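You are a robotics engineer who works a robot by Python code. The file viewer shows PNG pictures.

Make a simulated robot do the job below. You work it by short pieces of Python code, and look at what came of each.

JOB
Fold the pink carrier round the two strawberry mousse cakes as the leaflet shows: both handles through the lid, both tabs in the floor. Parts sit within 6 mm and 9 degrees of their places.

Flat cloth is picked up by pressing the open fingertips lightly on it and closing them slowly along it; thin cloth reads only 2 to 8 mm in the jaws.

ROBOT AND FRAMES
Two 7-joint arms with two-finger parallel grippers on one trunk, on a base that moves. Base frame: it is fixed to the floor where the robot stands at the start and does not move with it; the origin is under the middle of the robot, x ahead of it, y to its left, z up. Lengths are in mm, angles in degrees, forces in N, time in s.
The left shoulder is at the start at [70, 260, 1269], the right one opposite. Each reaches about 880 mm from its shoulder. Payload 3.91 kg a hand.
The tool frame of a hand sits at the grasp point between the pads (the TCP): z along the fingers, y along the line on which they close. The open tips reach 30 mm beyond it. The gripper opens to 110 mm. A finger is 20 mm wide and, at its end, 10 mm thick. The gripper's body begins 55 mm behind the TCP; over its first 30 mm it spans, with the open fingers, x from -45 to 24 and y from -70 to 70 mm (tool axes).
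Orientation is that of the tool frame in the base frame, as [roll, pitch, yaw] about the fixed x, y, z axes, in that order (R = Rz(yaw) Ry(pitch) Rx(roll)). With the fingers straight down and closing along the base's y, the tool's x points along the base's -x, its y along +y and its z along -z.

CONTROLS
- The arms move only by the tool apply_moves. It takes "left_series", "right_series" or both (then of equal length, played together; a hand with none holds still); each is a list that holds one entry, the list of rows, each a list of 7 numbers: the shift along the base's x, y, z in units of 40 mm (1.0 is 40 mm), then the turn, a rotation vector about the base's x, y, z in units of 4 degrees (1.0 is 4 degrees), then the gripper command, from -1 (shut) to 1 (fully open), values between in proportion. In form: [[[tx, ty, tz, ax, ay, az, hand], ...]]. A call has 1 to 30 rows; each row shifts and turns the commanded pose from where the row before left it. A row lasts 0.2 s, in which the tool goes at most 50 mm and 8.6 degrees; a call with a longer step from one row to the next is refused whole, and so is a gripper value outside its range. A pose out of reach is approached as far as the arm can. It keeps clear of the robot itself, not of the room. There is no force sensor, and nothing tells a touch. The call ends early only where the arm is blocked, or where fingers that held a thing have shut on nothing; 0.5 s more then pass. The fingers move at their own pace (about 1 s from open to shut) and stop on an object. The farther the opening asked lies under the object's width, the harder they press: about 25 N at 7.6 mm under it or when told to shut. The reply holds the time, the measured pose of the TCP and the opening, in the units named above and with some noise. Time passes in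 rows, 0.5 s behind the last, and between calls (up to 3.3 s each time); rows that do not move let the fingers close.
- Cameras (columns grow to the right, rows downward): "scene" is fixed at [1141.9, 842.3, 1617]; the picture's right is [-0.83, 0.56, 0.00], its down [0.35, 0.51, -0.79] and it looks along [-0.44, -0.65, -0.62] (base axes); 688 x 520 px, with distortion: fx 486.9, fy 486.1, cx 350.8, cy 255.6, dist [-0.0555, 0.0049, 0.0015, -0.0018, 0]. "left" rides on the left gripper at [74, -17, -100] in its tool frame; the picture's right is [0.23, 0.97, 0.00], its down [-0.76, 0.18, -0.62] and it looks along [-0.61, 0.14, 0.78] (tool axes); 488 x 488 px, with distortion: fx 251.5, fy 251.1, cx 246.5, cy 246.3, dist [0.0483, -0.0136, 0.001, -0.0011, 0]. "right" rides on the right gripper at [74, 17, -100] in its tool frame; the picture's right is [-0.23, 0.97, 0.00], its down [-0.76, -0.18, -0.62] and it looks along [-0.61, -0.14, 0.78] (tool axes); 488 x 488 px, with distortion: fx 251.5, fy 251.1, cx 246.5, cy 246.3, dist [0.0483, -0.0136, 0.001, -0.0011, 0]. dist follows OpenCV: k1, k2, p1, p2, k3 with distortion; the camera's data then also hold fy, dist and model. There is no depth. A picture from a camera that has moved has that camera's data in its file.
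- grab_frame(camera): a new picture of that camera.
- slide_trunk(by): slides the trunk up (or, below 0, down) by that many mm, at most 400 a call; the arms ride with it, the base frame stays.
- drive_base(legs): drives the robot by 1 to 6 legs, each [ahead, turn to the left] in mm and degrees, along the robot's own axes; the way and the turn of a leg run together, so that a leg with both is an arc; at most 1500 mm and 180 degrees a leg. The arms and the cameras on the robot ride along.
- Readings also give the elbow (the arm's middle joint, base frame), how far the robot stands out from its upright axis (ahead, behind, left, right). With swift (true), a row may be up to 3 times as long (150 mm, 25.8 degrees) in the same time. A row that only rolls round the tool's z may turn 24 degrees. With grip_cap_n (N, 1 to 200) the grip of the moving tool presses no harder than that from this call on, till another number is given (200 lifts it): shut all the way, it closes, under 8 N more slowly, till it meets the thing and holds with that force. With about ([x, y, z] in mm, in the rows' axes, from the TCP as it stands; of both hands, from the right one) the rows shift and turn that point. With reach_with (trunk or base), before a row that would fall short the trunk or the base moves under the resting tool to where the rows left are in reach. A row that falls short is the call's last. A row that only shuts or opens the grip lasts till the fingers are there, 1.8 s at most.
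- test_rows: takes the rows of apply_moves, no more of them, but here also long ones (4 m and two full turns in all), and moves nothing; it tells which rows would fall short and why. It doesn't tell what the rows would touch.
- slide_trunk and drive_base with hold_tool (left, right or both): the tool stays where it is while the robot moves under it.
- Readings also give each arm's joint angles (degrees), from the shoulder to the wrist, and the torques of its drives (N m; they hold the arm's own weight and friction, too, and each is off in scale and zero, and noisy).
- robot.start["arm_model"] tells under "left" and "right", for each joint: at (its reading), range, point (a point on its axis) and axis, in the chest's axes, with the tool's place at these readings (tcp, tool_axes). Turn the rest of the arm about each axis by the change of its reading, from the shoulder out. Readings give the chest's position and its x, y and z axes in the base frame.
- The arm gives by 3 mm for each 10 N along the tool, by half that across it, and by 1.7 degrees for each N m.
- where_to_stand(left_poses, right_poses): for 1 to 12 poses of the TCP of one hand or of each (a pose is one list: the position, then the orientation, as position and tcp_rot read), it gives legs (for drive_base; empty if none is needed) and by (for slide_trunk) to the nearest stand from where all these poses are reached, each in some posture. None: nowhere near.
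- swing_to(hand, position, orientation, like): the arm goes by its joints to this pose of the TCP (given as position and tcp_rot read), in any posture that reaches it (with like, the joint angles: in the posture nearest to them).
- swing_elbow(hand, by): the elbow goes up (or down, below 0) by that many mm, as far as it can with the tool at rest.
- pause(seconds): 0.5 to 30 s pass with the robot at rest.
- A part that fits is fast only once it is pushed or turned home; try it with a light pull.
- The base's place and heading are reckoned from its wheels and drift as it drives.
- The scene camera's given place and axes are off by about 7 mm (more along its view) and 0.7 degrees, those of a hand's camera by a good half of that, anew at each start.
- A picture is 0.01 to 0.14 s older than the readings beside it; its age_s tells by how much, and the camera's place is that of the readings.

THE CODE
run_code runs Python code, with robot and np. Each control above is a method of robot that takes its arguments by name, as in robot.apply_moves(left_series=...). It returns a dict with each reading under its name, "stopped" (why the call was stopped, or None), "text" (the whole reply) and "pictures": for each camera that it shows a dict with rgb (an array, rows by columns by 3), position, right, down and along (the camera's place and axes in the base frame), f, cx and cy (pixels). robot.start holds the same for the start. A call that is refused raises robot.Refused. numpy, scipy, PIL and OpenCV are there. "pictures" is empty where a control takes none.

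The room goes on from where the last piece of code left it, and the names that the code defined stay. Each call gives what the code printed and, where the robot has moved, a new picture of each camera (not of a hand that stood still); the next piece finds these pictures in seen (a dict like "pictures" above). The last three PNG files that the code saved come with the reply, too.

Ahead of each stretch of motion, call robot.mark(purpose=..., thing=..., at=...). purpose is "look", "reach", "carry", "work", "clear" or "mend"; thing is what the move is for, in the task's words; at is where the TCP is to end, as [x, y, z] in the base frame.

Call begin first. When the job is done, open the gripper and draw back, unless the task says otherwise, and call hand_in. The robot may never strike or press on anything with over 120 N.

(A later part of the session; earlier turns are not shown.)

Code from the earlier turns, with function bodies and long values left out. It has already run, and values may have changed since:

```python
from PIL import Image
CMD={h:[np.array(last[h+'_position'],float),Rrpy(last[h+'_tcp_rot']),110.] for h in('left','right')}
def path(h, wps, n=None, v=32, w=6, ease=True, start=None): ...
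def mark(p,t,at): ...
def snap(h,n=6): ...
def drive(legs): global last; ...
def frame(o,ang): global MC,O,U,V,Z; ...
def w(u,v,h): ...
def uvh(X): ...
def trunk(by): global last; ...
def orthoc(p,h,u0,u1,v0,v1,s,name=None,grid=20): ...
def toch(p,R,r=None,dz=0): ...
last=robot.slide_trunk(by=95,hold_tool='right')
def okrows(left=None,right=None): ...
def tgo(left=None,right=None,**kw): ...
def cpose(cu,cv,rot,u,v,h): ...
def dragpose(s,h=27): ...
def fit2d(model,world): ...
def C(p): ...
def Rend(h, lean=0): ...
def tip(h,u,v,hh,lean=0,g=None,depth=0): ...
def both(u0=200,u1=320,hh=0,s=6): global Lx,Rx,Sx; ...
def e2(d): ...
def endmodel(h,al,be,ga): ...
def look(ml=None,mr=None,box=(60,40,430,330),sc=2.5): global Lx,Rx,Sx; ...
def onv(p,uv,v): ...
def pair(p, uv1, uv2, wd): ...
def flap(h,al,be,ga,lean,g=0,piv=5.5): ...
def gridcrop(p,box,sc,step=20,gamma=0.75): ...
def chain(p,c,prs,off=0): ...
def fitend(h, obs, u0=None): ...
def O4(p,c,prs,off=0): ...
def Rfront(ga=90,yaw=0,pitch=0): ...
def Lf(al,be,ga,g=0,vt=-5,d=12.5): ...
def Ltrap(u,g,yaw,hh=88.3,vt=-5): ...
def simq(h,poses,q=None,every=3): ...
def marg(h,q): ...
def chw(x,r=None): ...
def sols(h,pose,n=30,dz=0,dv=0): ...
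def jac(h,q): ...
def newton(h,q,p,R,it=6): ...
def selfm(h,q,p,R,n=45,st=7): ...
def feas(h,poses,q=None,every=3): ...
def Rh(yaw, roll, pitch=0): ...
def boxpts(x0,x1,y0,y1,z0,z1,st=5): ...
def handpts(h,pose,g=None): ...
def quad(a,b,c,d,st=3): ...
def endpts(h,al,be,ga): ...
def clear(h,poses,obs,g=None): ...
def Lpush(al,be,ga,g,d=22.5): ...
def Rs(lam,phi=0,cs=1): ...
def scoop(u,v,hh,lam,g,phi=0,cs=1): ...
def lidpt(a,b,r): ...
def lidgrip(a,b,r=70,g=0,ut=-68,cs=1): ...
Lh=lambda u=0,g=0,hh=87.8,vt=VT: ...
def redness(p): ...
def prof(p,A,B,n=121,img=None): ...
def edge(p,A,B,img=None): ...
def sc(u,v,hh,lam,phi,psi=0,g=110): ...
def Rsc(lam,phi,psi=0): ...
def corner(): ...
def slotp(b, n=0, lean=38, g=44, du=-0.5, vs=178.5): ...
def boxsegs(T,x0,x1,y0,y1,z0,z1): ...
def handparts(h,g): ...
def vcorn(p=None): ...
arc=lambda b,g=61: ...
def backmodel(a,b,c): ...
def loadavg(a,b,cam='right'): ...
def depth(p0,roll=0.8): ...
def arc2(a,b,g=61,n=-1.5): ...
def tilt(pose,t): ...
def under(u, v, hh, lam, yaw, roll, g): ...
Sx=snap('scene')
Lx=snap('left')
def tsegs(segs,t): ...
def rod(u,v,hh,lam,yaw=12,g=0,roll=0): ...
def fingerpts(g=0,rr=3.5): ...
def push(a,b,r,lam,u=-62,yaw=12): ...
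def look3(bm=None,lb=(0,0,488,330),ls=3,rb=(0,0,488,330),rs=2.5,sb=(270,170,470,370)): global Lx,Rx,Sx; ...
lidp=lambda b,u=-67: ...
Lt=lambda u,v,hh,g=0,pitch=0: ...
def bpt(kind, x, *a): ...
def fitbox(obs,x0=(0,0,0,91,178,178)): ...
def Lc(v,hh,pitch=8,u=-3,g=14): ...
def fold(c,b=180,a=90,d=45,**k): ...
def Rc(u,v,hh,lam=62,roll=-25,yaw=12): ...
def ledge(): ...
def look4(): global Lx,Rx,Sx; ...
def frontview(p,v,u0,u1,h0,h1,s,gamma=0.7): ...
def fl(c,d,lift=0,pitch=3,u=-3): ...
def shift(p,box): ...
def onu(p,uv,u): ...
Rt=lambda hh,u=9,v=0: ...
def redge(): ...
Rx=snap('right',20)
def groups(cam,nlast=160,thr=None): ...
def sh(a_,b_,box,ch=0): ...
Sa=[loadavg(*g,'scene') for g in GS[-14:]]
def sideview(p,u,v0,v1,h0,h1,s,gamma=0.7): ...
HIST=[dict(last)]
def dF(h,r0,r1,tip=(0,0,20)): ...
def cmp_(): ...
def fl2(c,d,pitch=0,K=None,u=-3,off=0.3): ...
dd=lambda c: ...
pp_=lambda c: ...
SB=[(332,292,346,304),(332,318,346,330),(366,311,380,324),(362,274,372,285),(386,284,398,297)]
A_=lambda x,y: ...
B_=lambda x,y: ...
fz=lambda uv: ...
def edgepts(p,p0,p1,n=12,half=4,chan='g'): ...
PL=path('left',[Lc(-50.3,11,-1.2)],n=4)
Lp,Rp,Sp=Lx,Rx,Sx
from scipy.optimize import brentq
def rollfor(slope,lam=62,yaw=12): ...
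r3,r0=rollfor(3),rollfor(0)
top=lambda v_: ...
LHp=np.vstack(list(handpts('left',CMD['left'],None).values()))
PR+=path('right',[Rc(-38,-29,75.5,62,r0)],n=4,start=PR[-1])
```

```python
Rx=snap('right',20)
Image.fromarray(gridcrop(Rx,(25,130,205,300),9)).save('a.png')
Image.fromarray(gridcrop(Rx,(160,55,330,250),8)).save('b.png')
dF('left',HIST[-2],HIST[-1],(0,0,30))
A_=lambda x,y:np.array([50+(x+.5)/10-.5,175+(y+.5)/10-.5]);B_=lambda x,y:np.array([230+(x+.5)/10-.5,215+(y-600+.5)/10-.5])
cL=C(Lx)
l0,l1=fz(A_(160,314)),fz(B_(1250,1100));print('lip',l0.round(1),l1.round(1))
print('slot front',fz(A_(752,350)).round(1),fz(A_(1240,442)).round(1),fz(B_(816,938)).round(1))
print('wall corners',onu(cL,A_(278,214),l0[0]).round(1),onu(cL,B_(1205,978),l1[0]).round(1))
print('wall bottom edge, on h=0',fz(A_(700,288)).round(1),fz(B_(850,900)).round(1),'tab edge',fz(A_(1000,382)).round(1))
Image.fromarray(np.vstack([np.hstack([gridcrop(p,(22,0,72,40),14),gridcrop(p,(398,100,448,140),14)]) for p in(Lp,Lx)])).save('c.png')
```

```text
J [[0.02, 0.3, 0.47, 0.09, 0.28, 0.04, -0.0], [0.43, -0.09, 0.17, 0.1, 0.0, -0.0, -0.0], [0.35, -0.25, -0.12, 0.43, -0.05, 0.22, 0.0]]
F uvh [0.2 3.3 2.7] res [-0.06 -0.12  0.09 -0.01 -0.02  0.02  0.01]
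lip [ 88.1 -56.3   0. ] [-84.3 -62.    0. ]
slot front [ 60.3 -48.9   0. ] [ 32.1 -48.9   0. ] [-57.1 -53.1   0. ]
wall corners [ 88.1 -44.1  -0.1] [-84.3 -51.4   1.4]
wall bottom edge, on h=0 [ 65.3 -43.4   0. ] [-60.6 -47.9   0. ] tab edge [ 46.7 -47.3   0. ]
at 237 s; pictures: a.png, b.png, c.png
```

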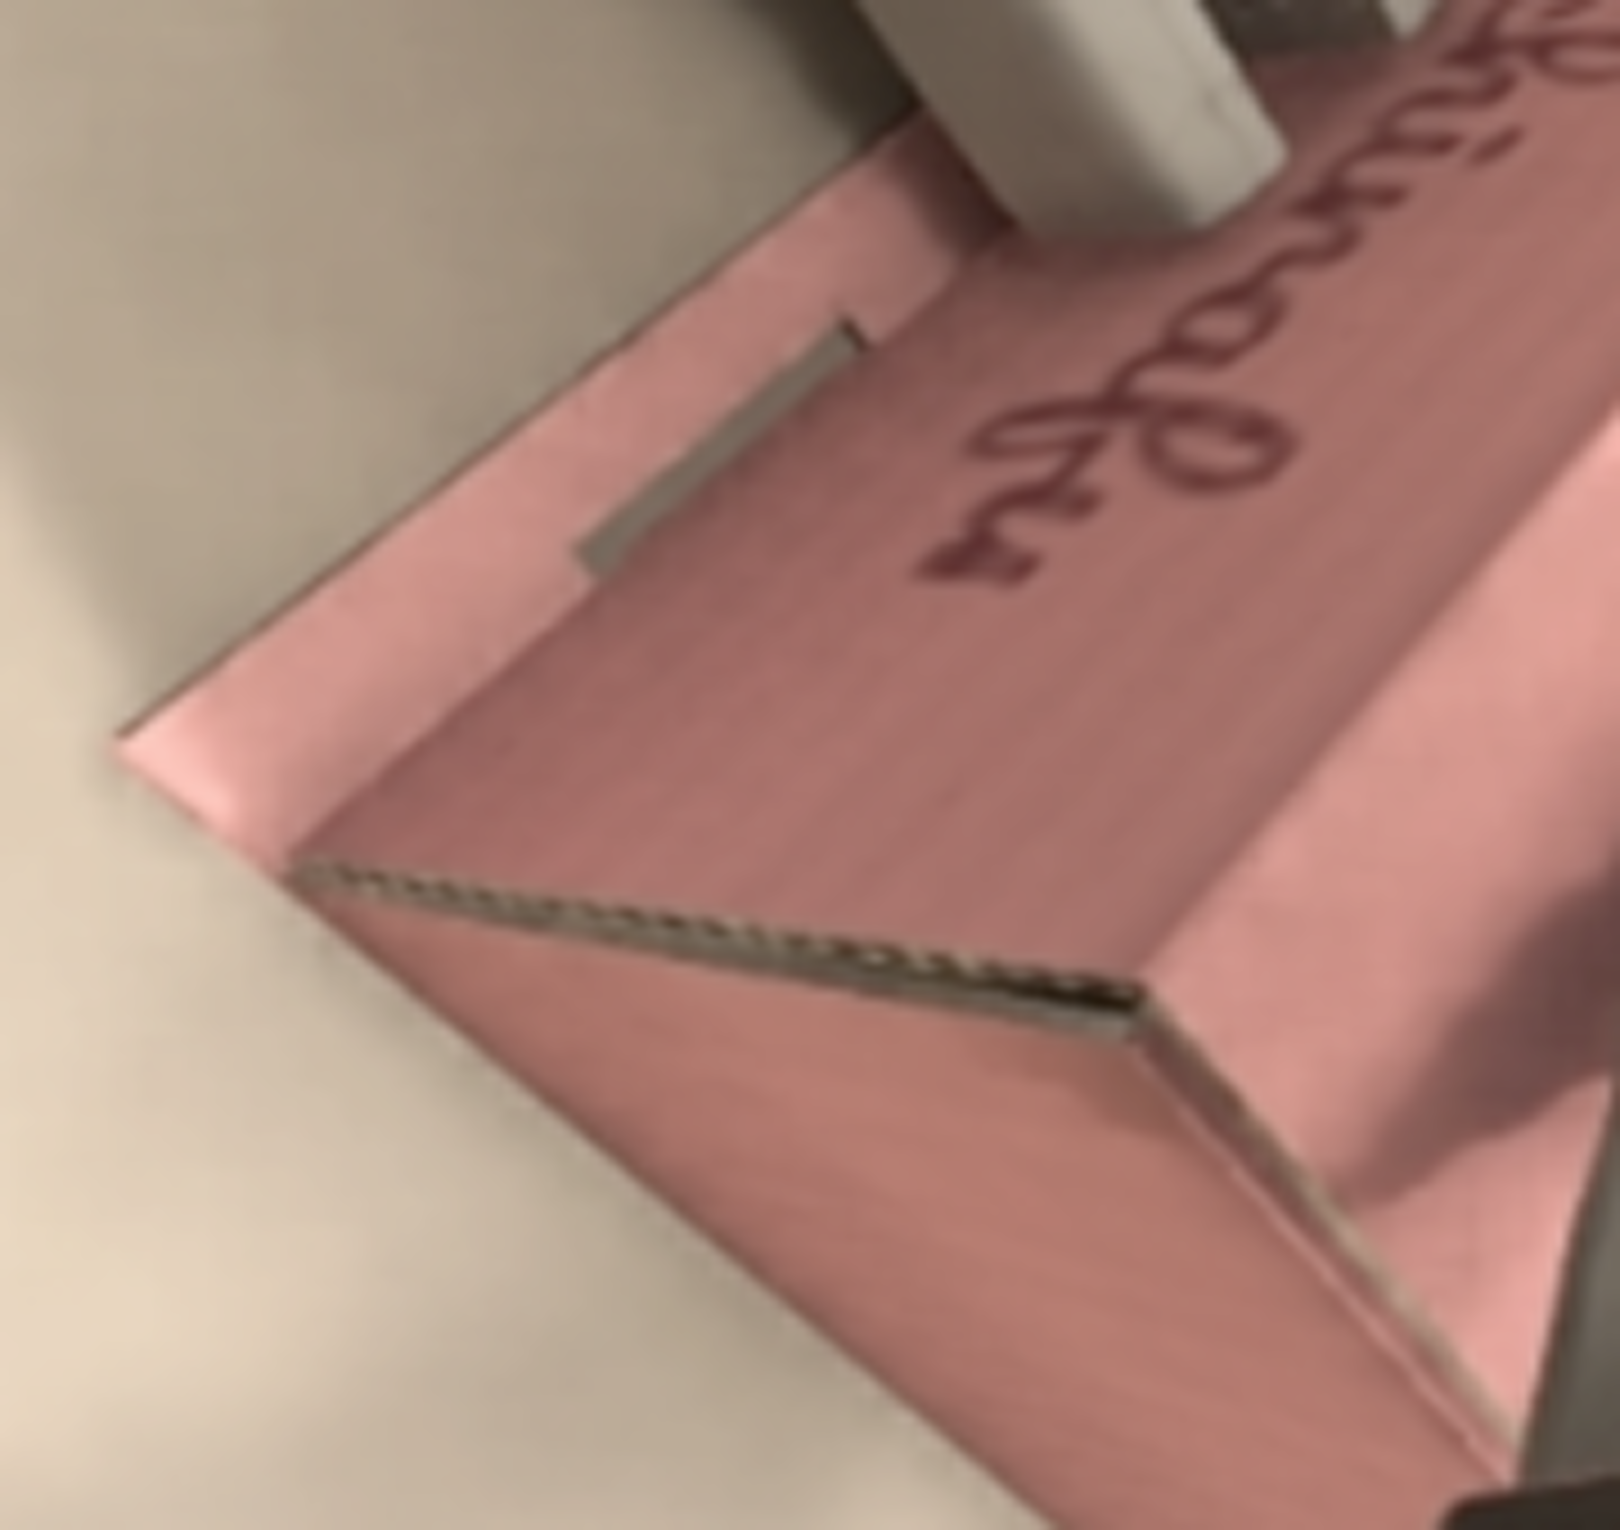

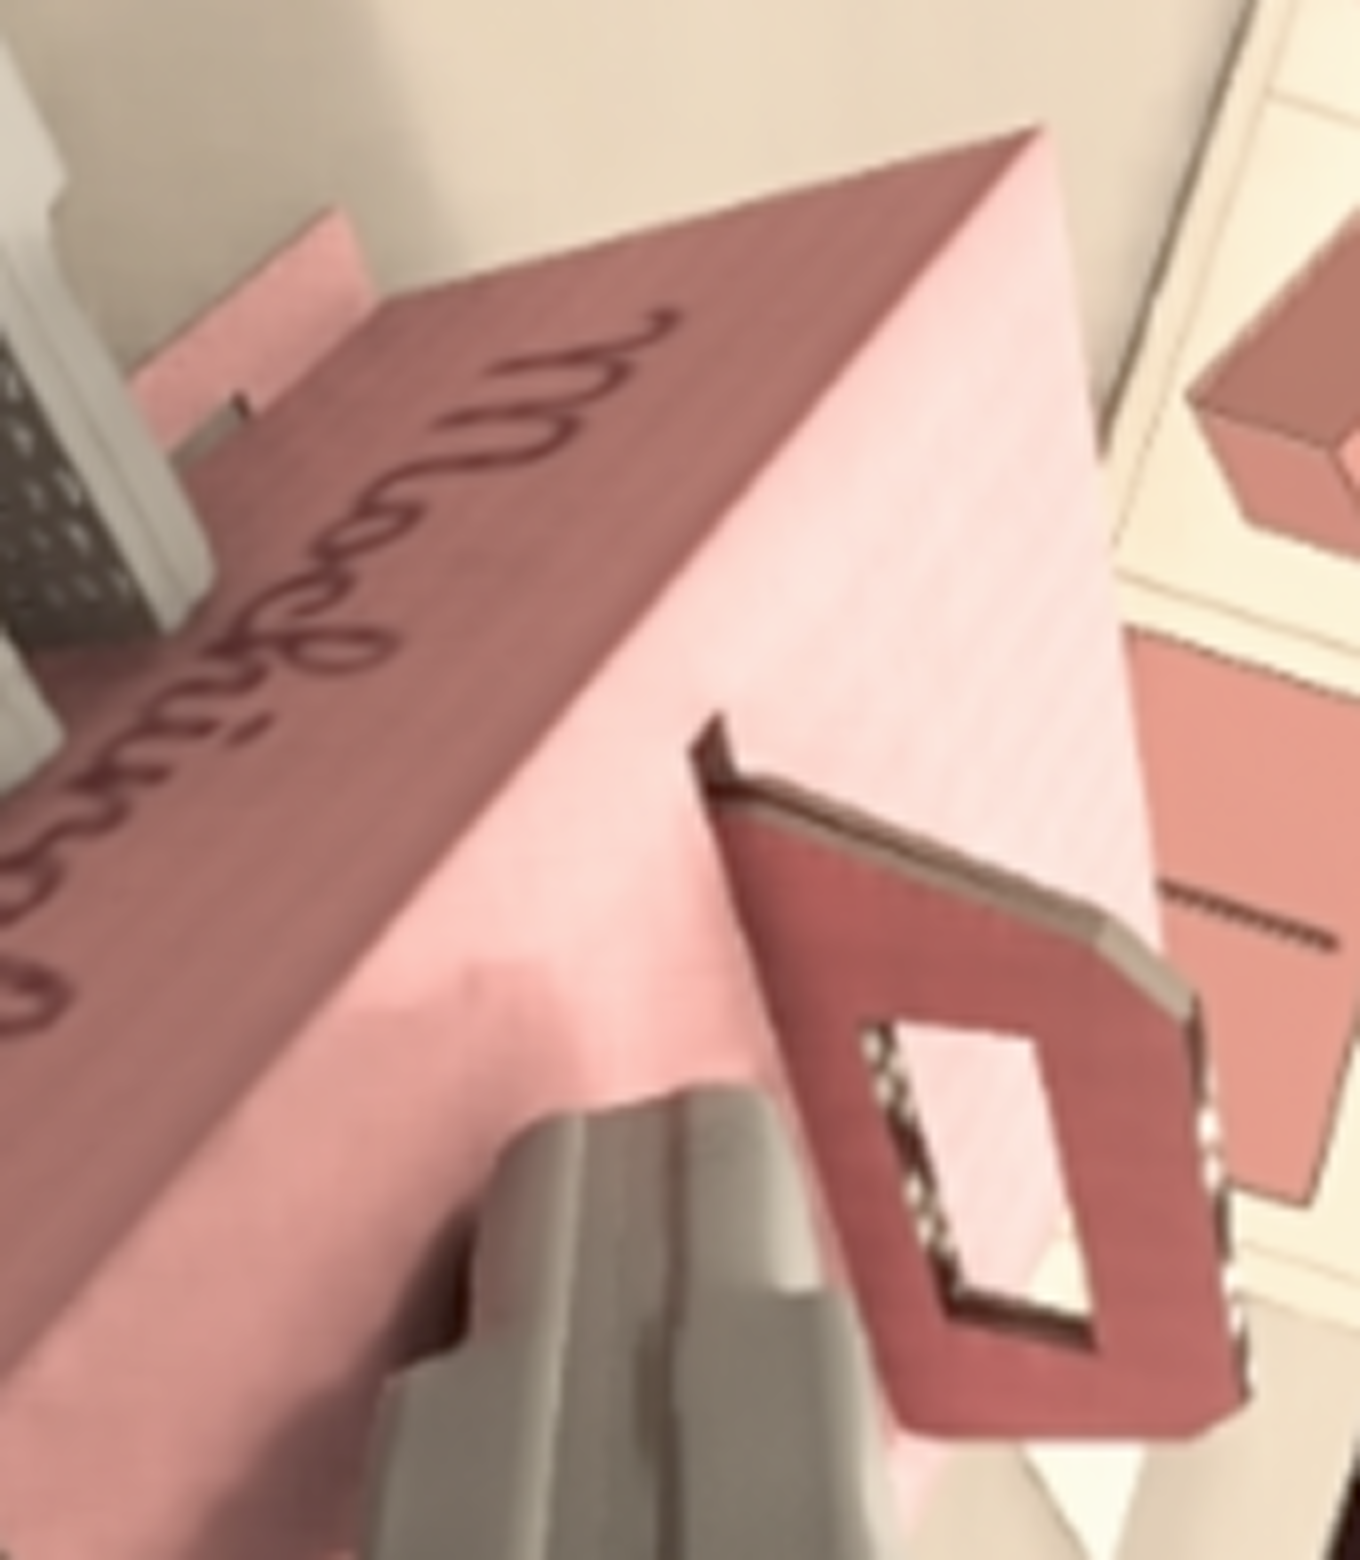

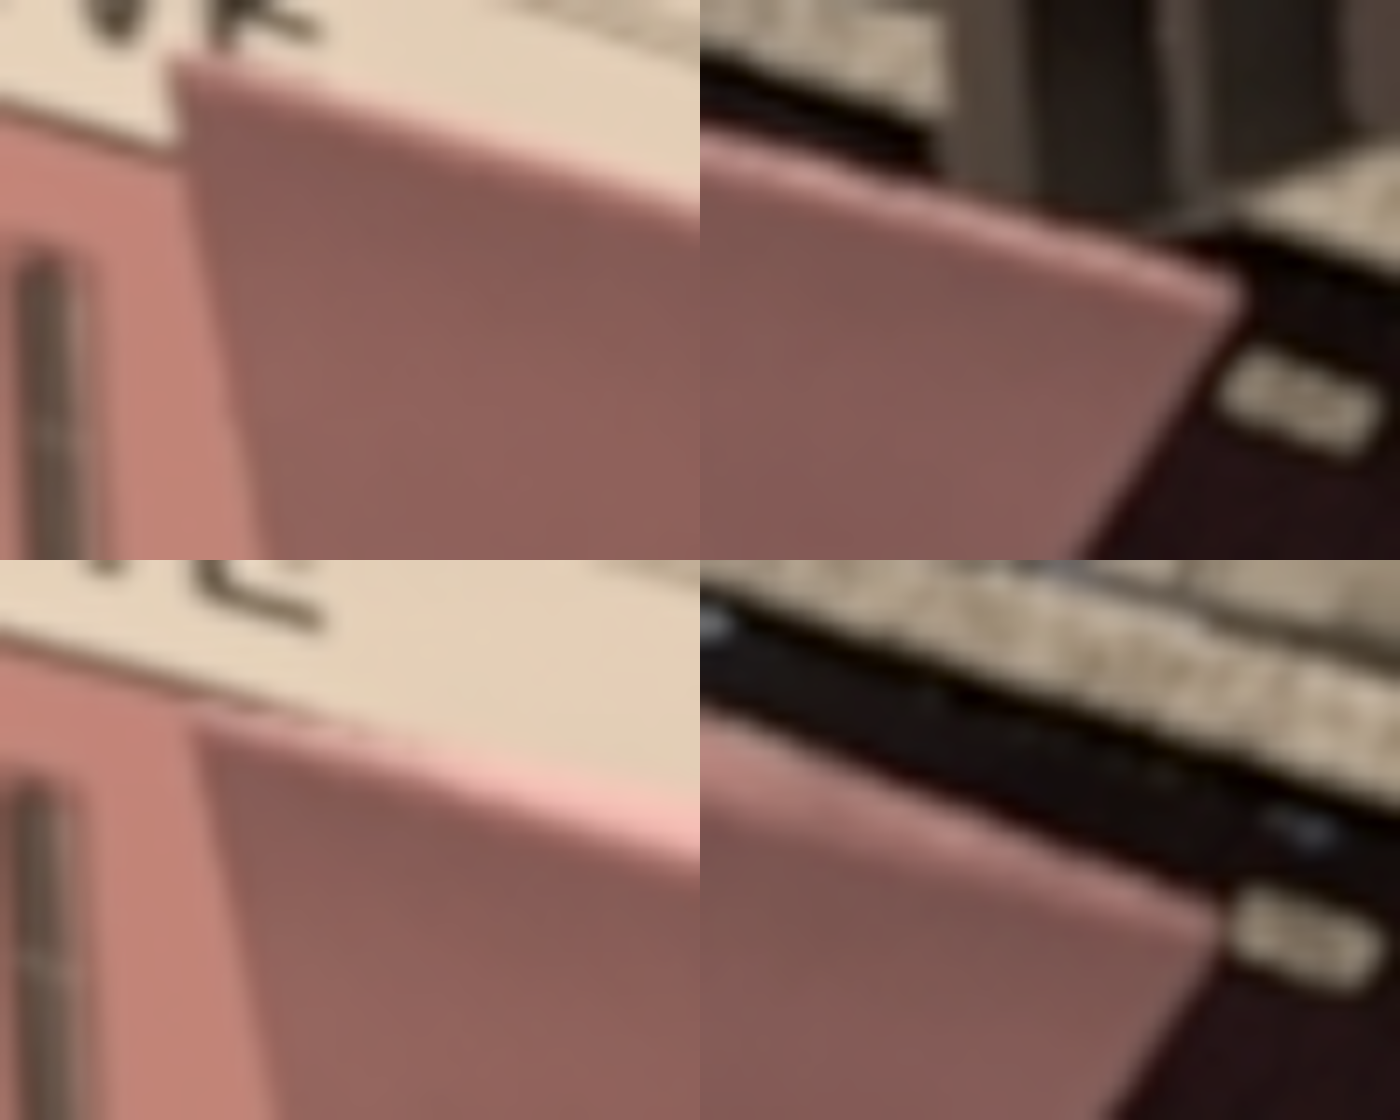

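```python
Lp,Rp,Sp=Lx,Rx,Sx
PL=path('left',[Lc(-52.8,11,-1.2)],n=2)
PR=path('right',[Rc(-38.5,-27,77.5,62,r0)],n=2)
PR+=path('right',[Rc(-38.5,-26.8,81.3,62,r0)],n=3,start=PR[-1]);PR+=PR[-1:]
PR+=path('right',[Rc(-38.5,-26.8,75,62,r0)],n=4,start=PR[-1])
mark('work','tabs into the floor',PR[-1][0])
tgo(PL,PR);HIST.append(dict(last));print(redge())
look4()
print([sh(Sp,Sx,b_) for b_ in SB]);print([sh(Sa[-4],Sx,b_) for b_ in SB])
Image.fromarray(np.vstack([gridcrop(Lx,(50,175,210,235),10),gridcrop(Lx,(230,215,390,275),10)])).save('a.png')
Rx=snap('right',16);Image.fromarray(gridcrop(Rx,(25,130,205,300),9)).save('b.png');dF('left',HIST[-3],HIST[-1],(0,0,30))
```

```text
t 238.8 stopped: None
left [638.2, 299.6, 840.7] [-2.4, -88.8, 113.9] gap 14.0 err [ 1.3 -0.1 -1.2] q [-17.8, -7.0, -47.2, 92.1, 41.8, 16.9, 170.4] tq [0.38, -8.54, 0.25, 8.55, -0.51, 0.86, 0.08]
right [601.9, 230.9, 924.4] [117.9, -0.1, 100.9] gap 0.1 err [-1.4  0.6  4.8] q [47.3, 43.4, -77.7, 115.5, -24.3, -8.5, 144.9] tq [14.23, 5.62, 4.47, 2.27, 0.02, -0.39, -0.04]
[-39.3 -27.9  80. ]
left edge [ -1.8 -52.3   9.8]
[[0.37, 0.15], [0.1, -0.14], [0.12, 0.38], [0.15, 0.06], [0.32, 0.18]]
[[0.61, -0.44], [0.53, -0.52], [-0.63, 0.11], [1.26, 0.11], [1.02, 0.14]]
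J [[0.02, 0.3, 0.47, 0.09, 0.28, 0.04, -0.0], [0.43, -0.09, 0.17, 0.1, 0.0, -0.0, -0.0], [0.35, -0.25, -0.12, 0.43, -0.05, 0.22, 0.0]]
F uvh [ 0.5 -0.8  0.9] res [-0.    0.02  0.    0.03 -0.03 -0.04  0.02]
at 239 s; pictures: scene, left, s.png, a.png, b.png
```

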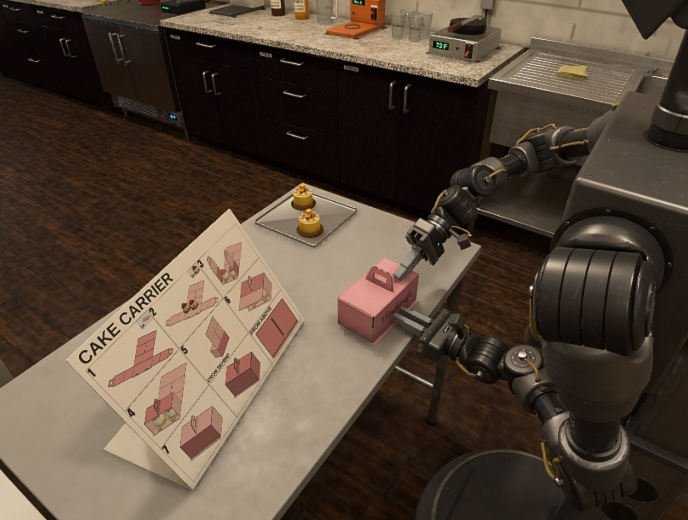

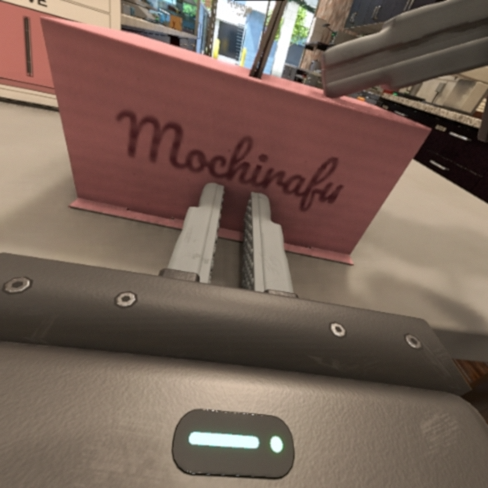

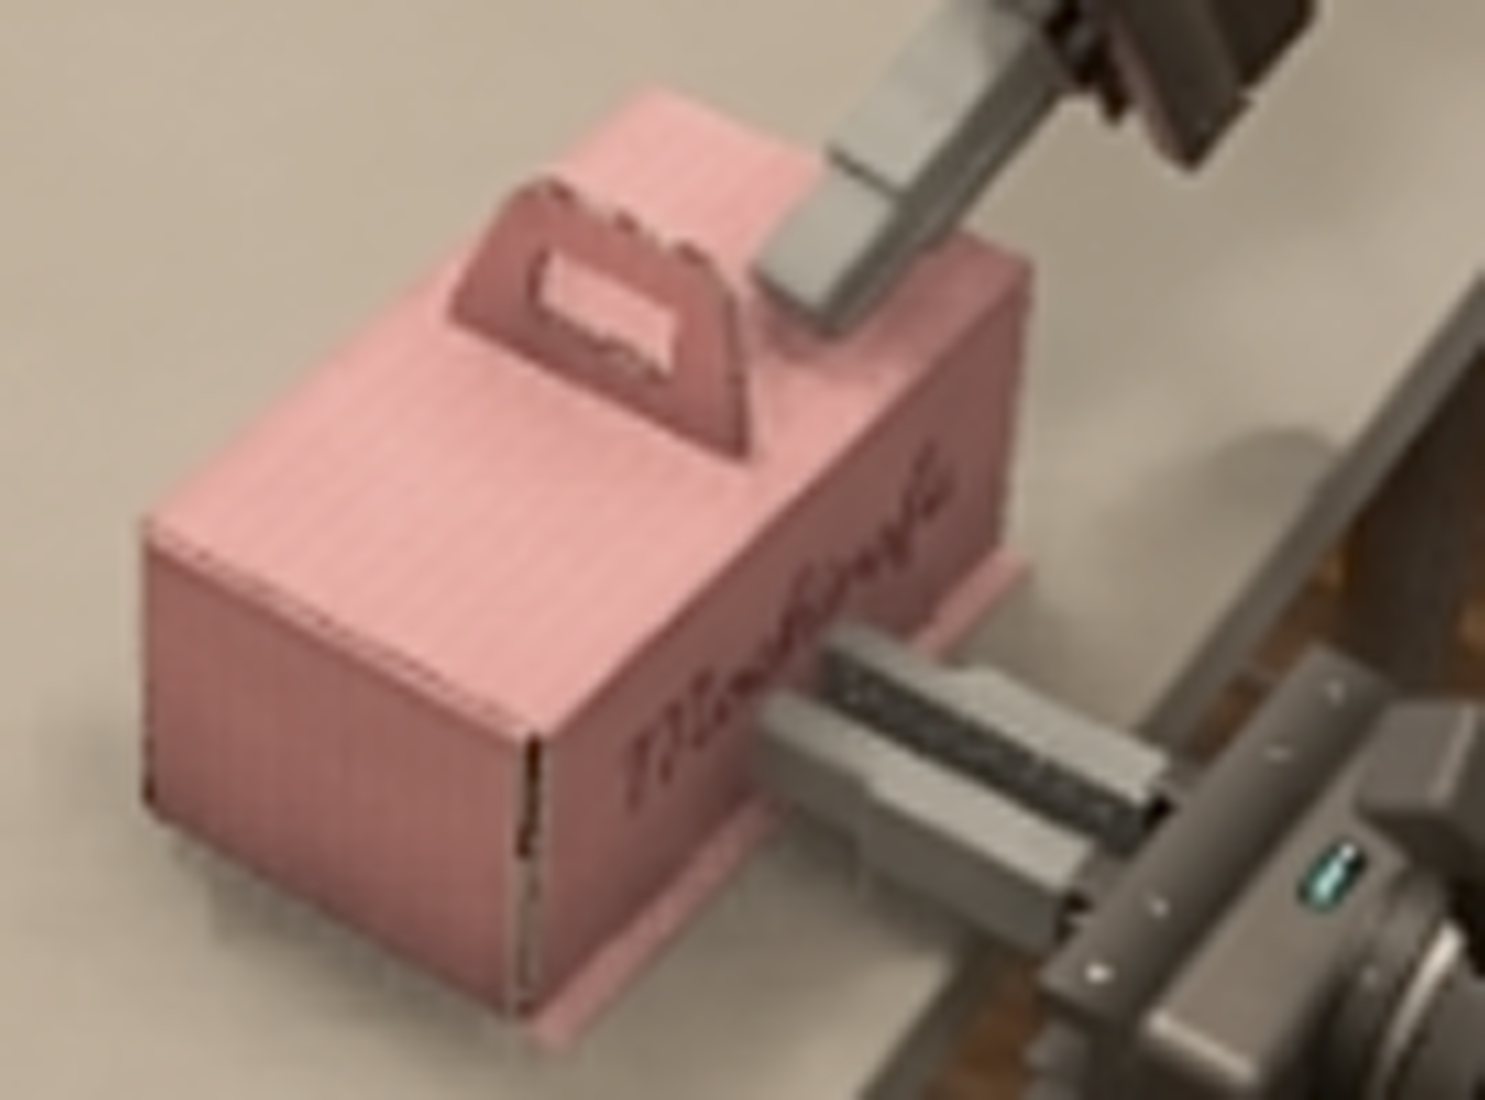

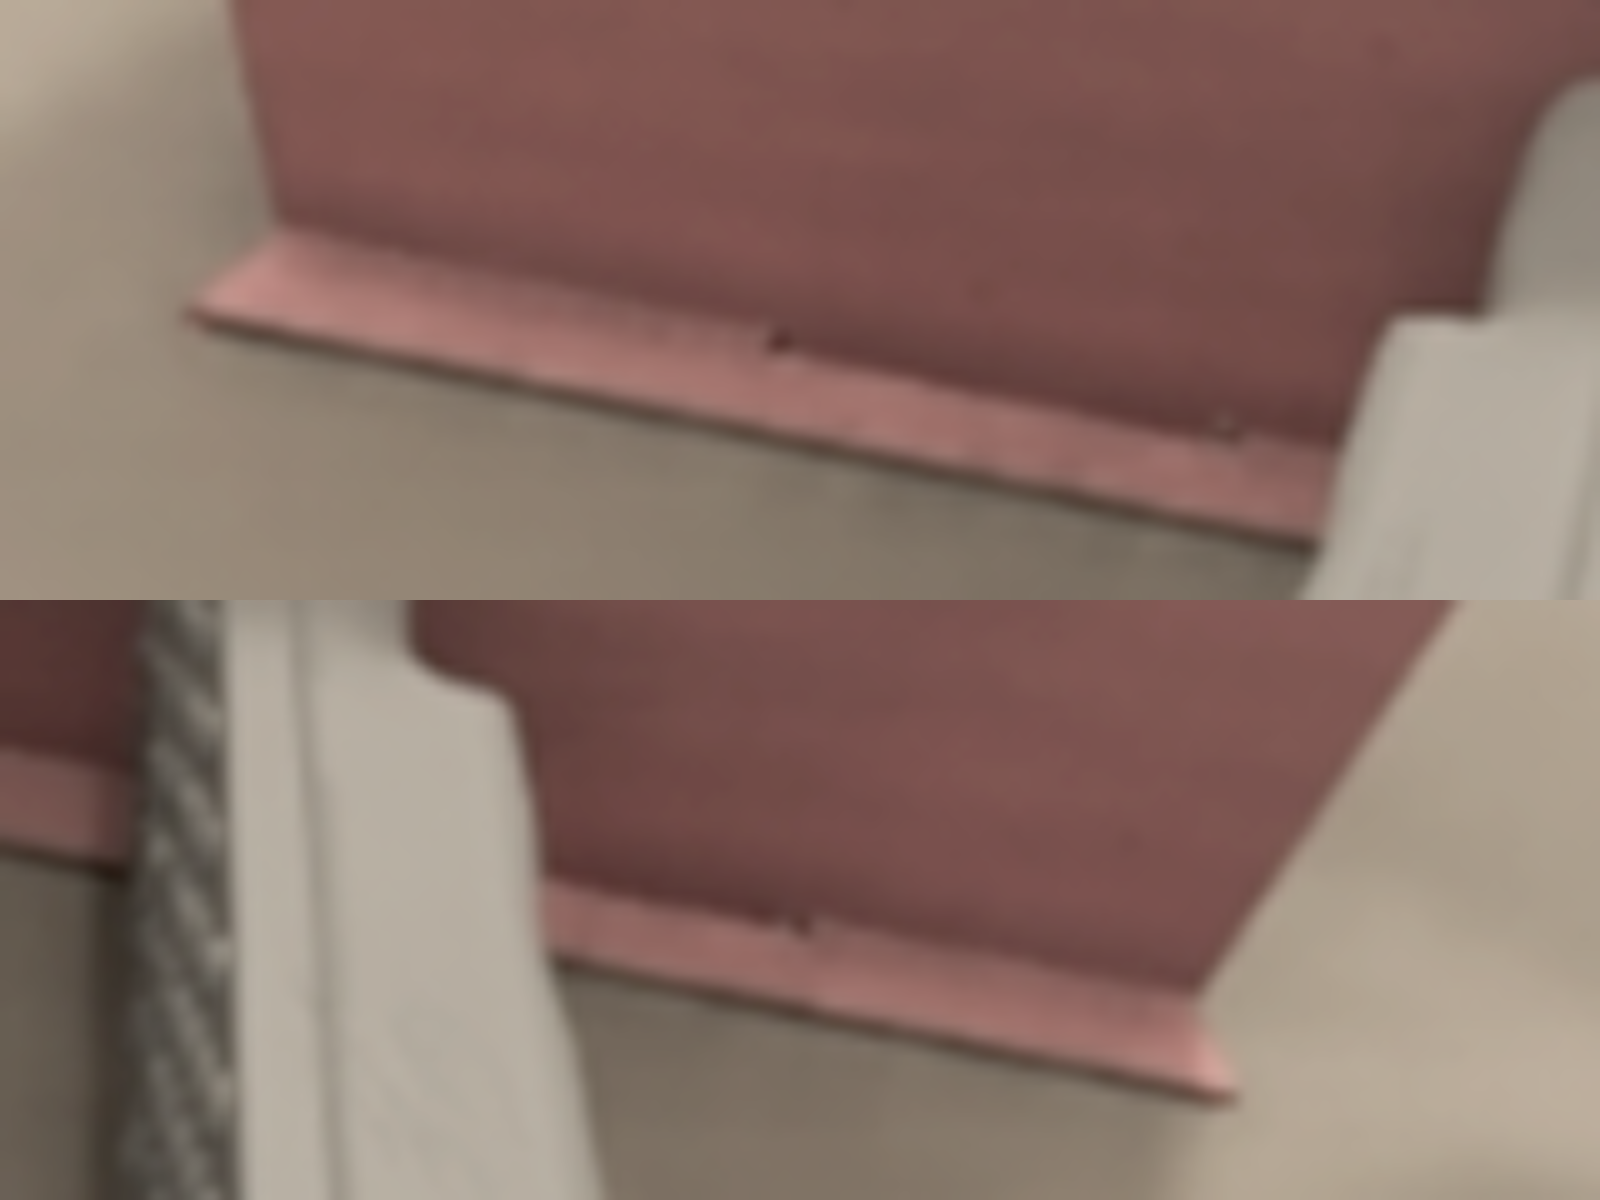

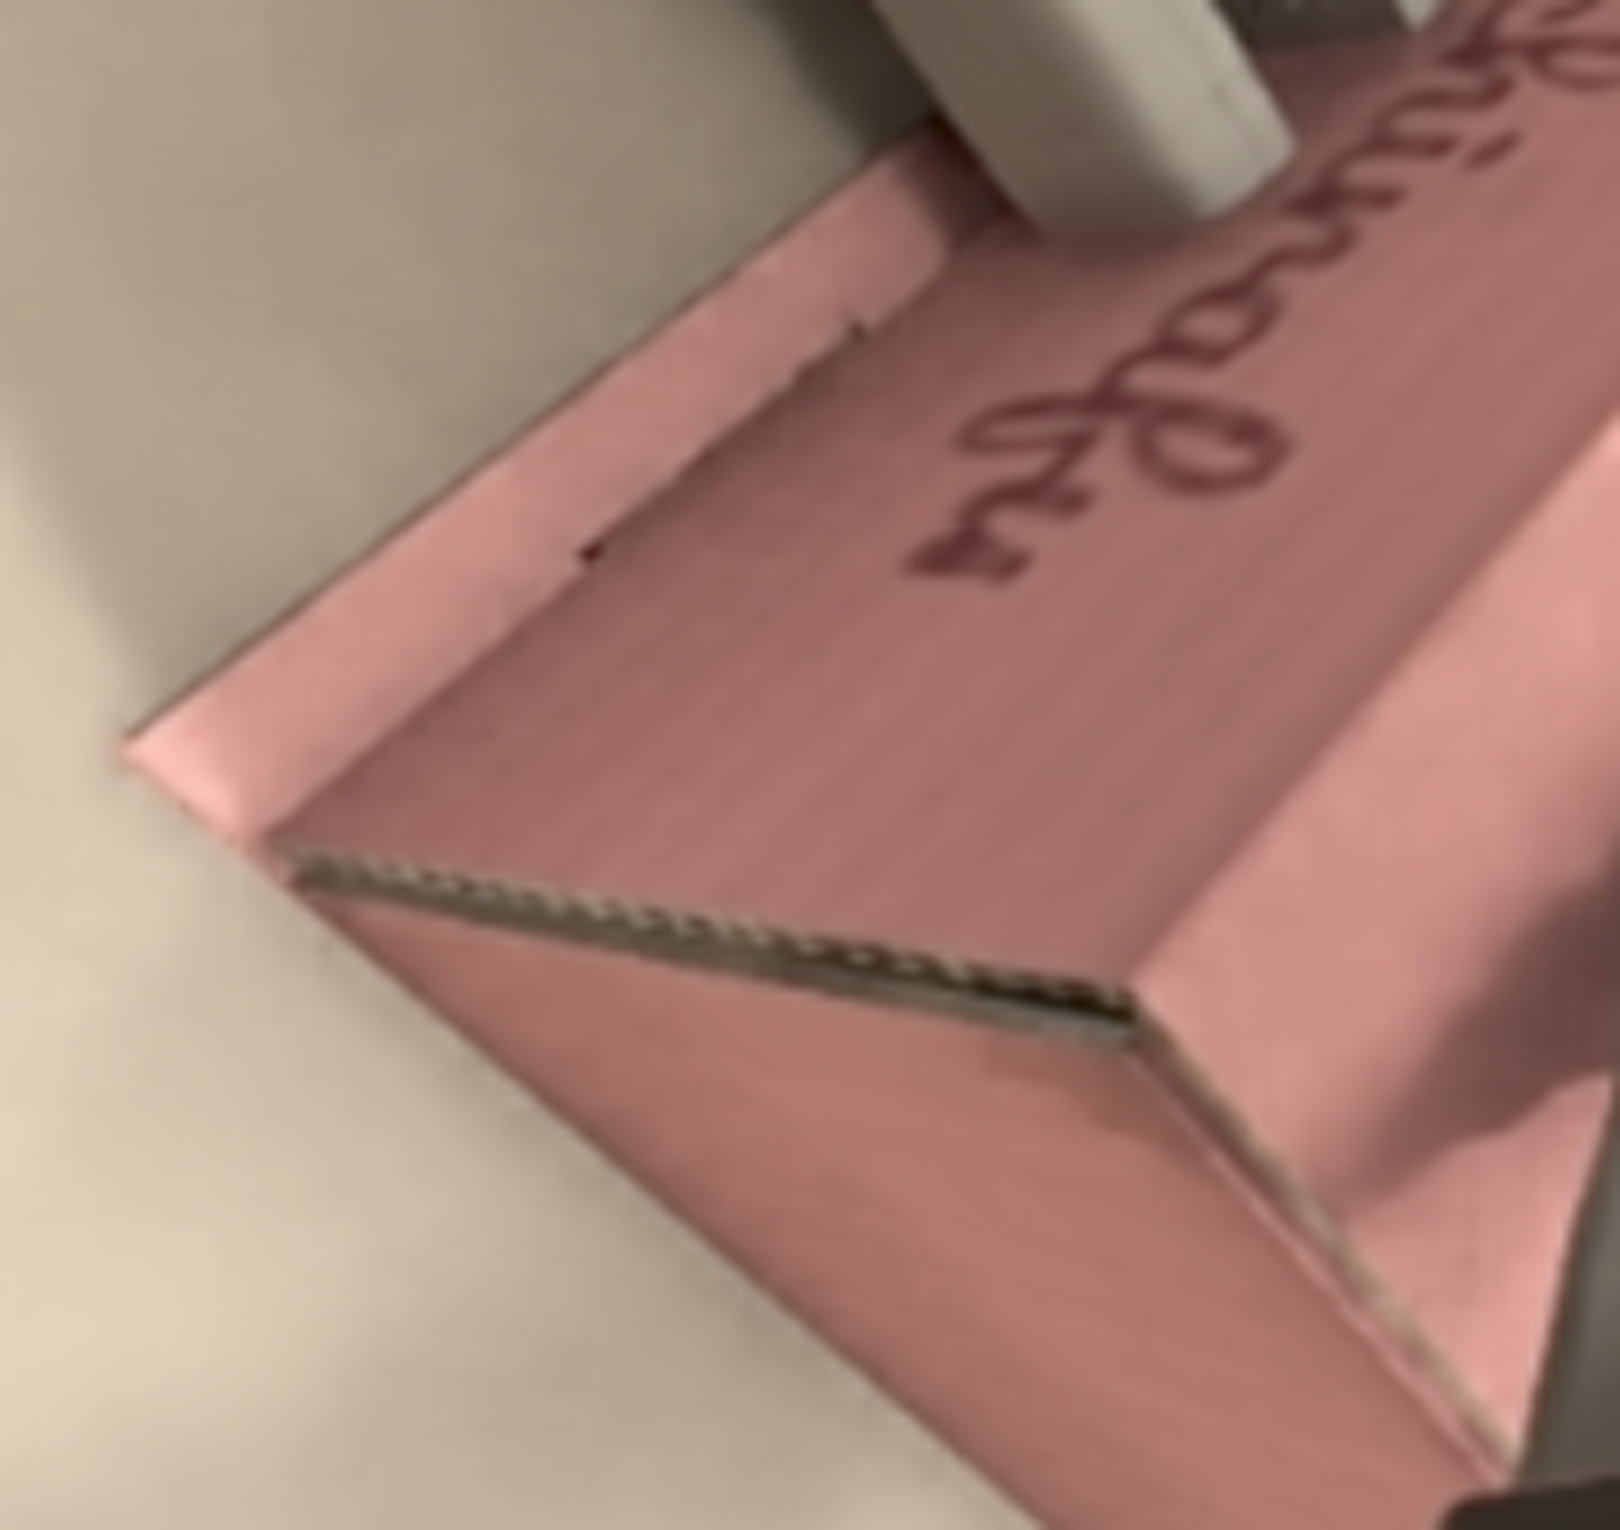

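```python
cL=C(Lx);cR=C(Rx)
l0,l1=fz(A_(182,312)),fz(B_(1242,1098));print('lip',l0.round(1),l1.round(1))
yaw_=np.degrees(np.arctan2(l0[1]-l1[1],l0[0]-l1[0]));print('yaw',yaw_)
print('slot front',fz(A_(762,350)).round(1),fz(A_(1243,444)).round(1),fz(B_(812,936)).round(1))
print('wall bottom edge, on h=0',fz(A_(700,314)).round(1),fz(A_(1280,436)).round(1),fz(B_(850,924)).round(1),'tab edge',fz(A_(1000,398)).round(1))
Okeep,Akeep=O.copy(),np.degrees(np.arctan2(U[1],U[0]));print(Akeep)
frame(w(-0.6,-1.2,0),Akeep-1.7)
Image.fromarray(sideview(Rx,-3,-55,55,68,125,14)).save('a.png')
Image.fromarray(frontview(Lx,-50,-95,95,-12,90,9)).save('b.png')
Image.fromarray(sideview(Rx,-87,-62,20,-8,88,14)).save('c.png')
```

```text
lip [ 87.3 -56.3   0. ] [-85.  -61.9   0. ]
yaw 1.8560286773193453
slot front [ 59.8 -49.2   0. ] [ 31.7 -49.3   0. ] [-57.7 -52.9   0. ]
wall bottom edge, on h=0 [ 64.2 -46.6   0. ] [ 29.9 -47.7   0. ] [-60.9 -50.7   0. ] tab edge [ 46.1 -49.4   0. ]
21.46
at 239 s; pictures: a.png, b.png, c.png
```

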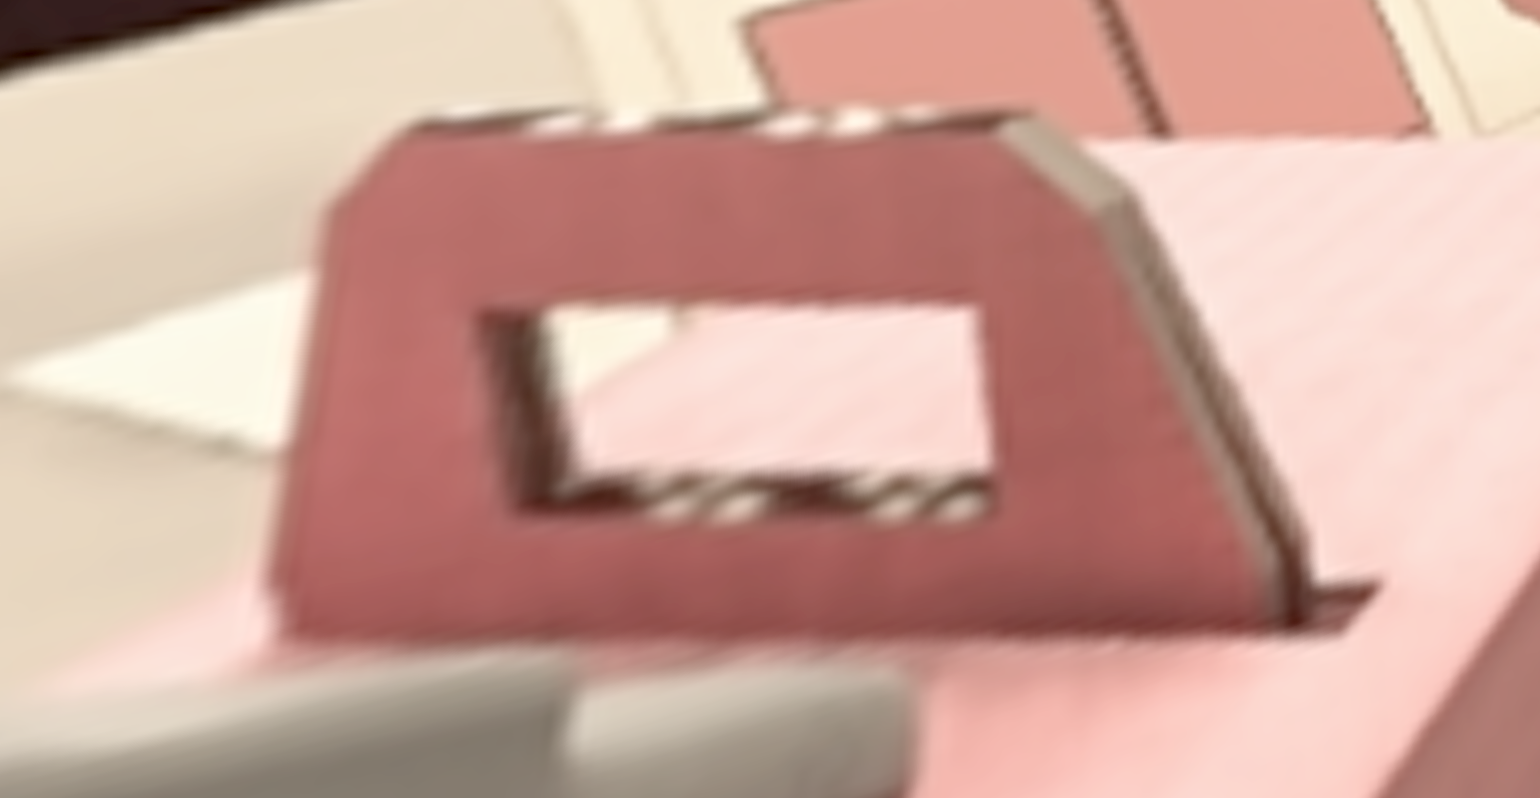

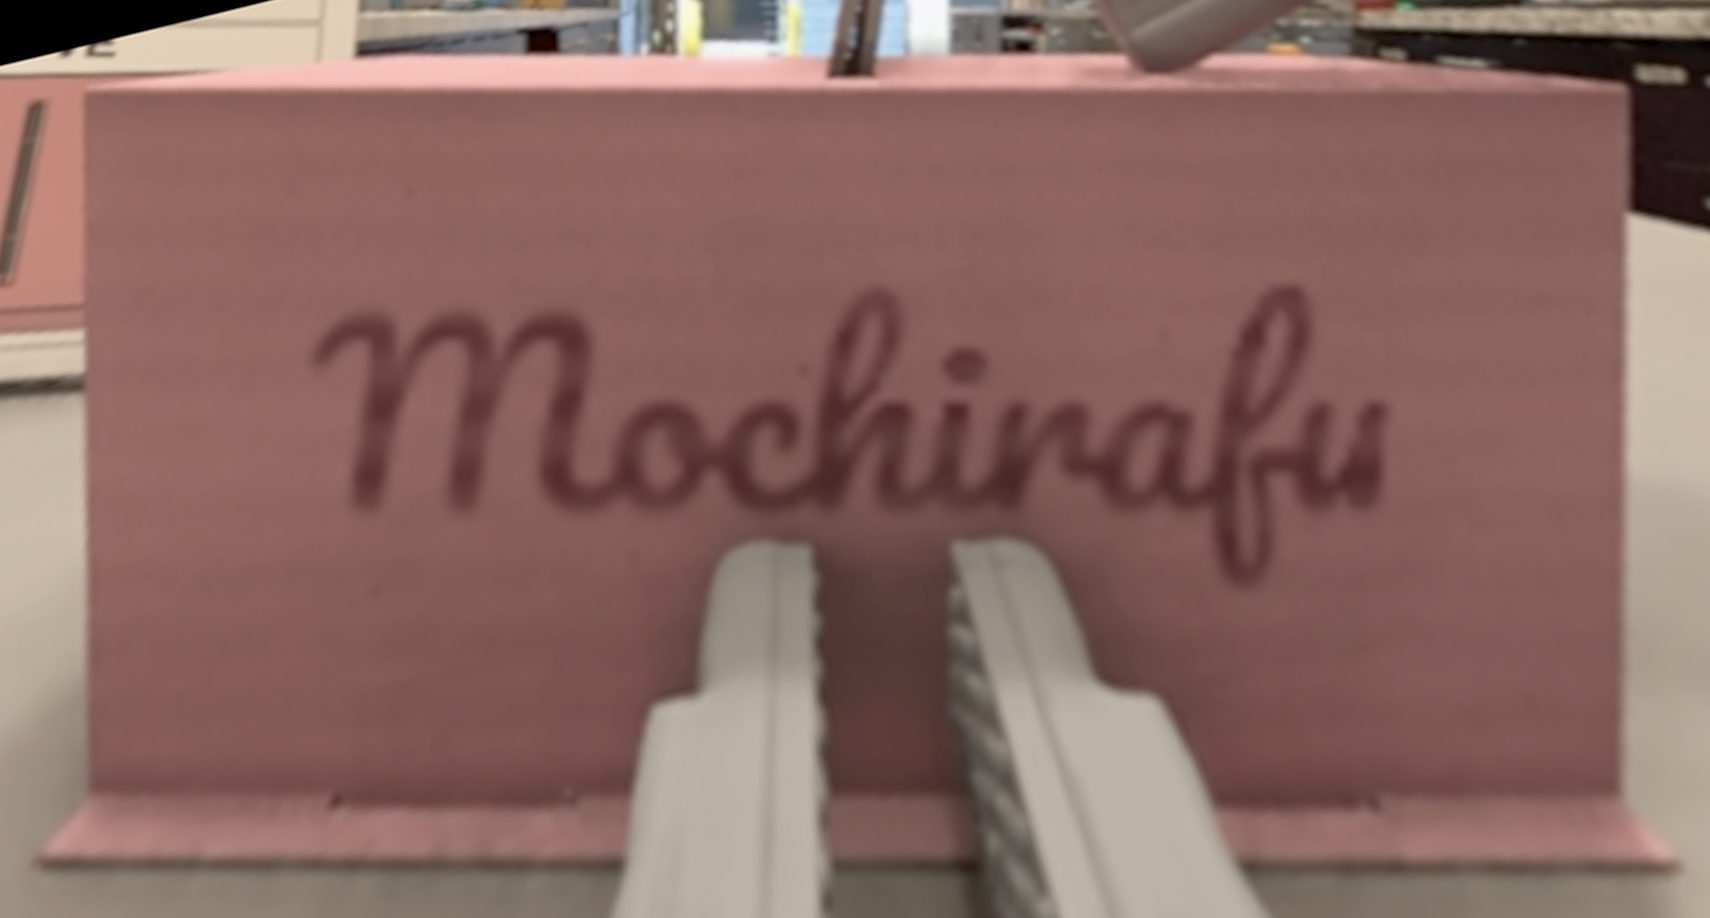

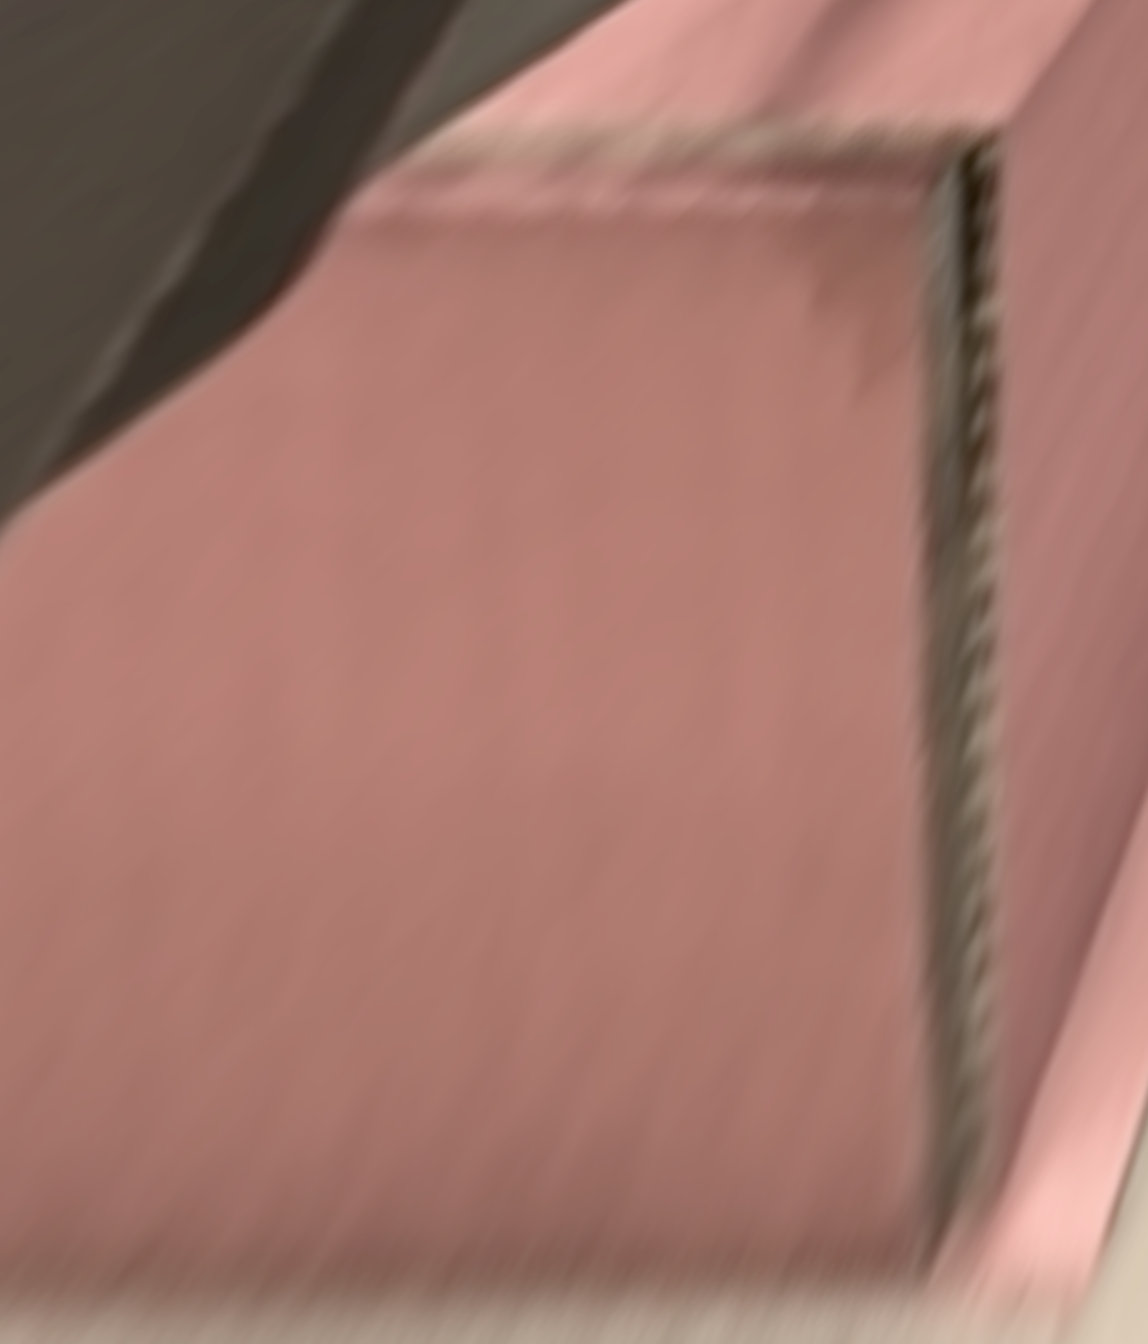

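```python
Lp,Rp,Sp=Lx,Rx,Sx
rel=lambda h_,du=0,dv=0,dh=0:[CMD[h_][0]+MC@np.array([du,dv,dh],float),CMD[h_][1],CMD[h_][2]]
PR=path('right',[rel('right',dh=-6)],n=3)
mark('work','tabs into the floor',PR[-1][0])
tgo(None,PR);HIST.append(dict(last));print(redge());dF('right',HIST[-2],HIST[-1],(0,-10,30))
look4();Rx=snap('right',16)
print([sh(Sp,Sx,b_) for b_ in SB])
f0=frontview(Lp,-50,-95,95,-12,125,8);f1=frontview(Lx,-50,-95,95,-12,125,8)
print('text, lip',[sh({'rgb':f0},{'rgb':f1},b_,1) for b_ in[(260,520,1250,750),(20,1000,200,1070),(1340,1000,1510,1070)]],'/8')
Image.fromarray(sideview(Rx,-3,-55,55,68,125,14)).save('a.png')
Image.fromarray(f1).save('b.png')
Image.fromarray(gridcrop(Rx,(25,130,205,300),9)).save('c.png')
```

```text
t 239.7 stopped: None
left [637.8, 300.1, 841.1] [-2.0, -88.6, 113.5] gap 14.4 err [ 0.9  0.4 -0.8] q [-17.7, -7.0, -47.2, 92.0, 41.8, 17.0, 170.4] tq [-0.19, -8.39, 0.35, 8.39, -0.48, 0.8, 0.07]
right [601.5, 231.4, 922.7] [117.2, 0.1, 101.1] gap 0.1 err [-1.8  1.1  9.1] q [46.7, 43.4, -77.6, 115.0, -23.5, -7.7, 144.0] tq [10.56, 6.44, 0.2, -0.5, -2.14, -1.58, -0.04]
[-39.4 -26.1  78.6]
J [[0.03, -0.51, 0.04, 0.2, 0.09, 0.09, 0.0], [0.37, 0.2, 0.36, -0.37, 0.19, -0.17, -0.01], [0.38, -0.15, 0.38, 0.28, 0.21, 0.11, 0.0]]
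F uvh [  1.7   0.1 -10.9] res [ 0.31 -0.02 -0.28  0.04 -0.07 -0.1  -0.  ]
left edge [ -2.9 -51.6  10.3]
[[0.02, -0.0], [0.01, 0.06], [-0.03, 0.02], [-0.01, 0.01], [-0.06, 0.08]]
text, lip [[8.46, 0.56], [1.6, 2.28], [12.26, 1.99]] /8
at 240 s; pictures: scene, a.png, b.png, c.png
```

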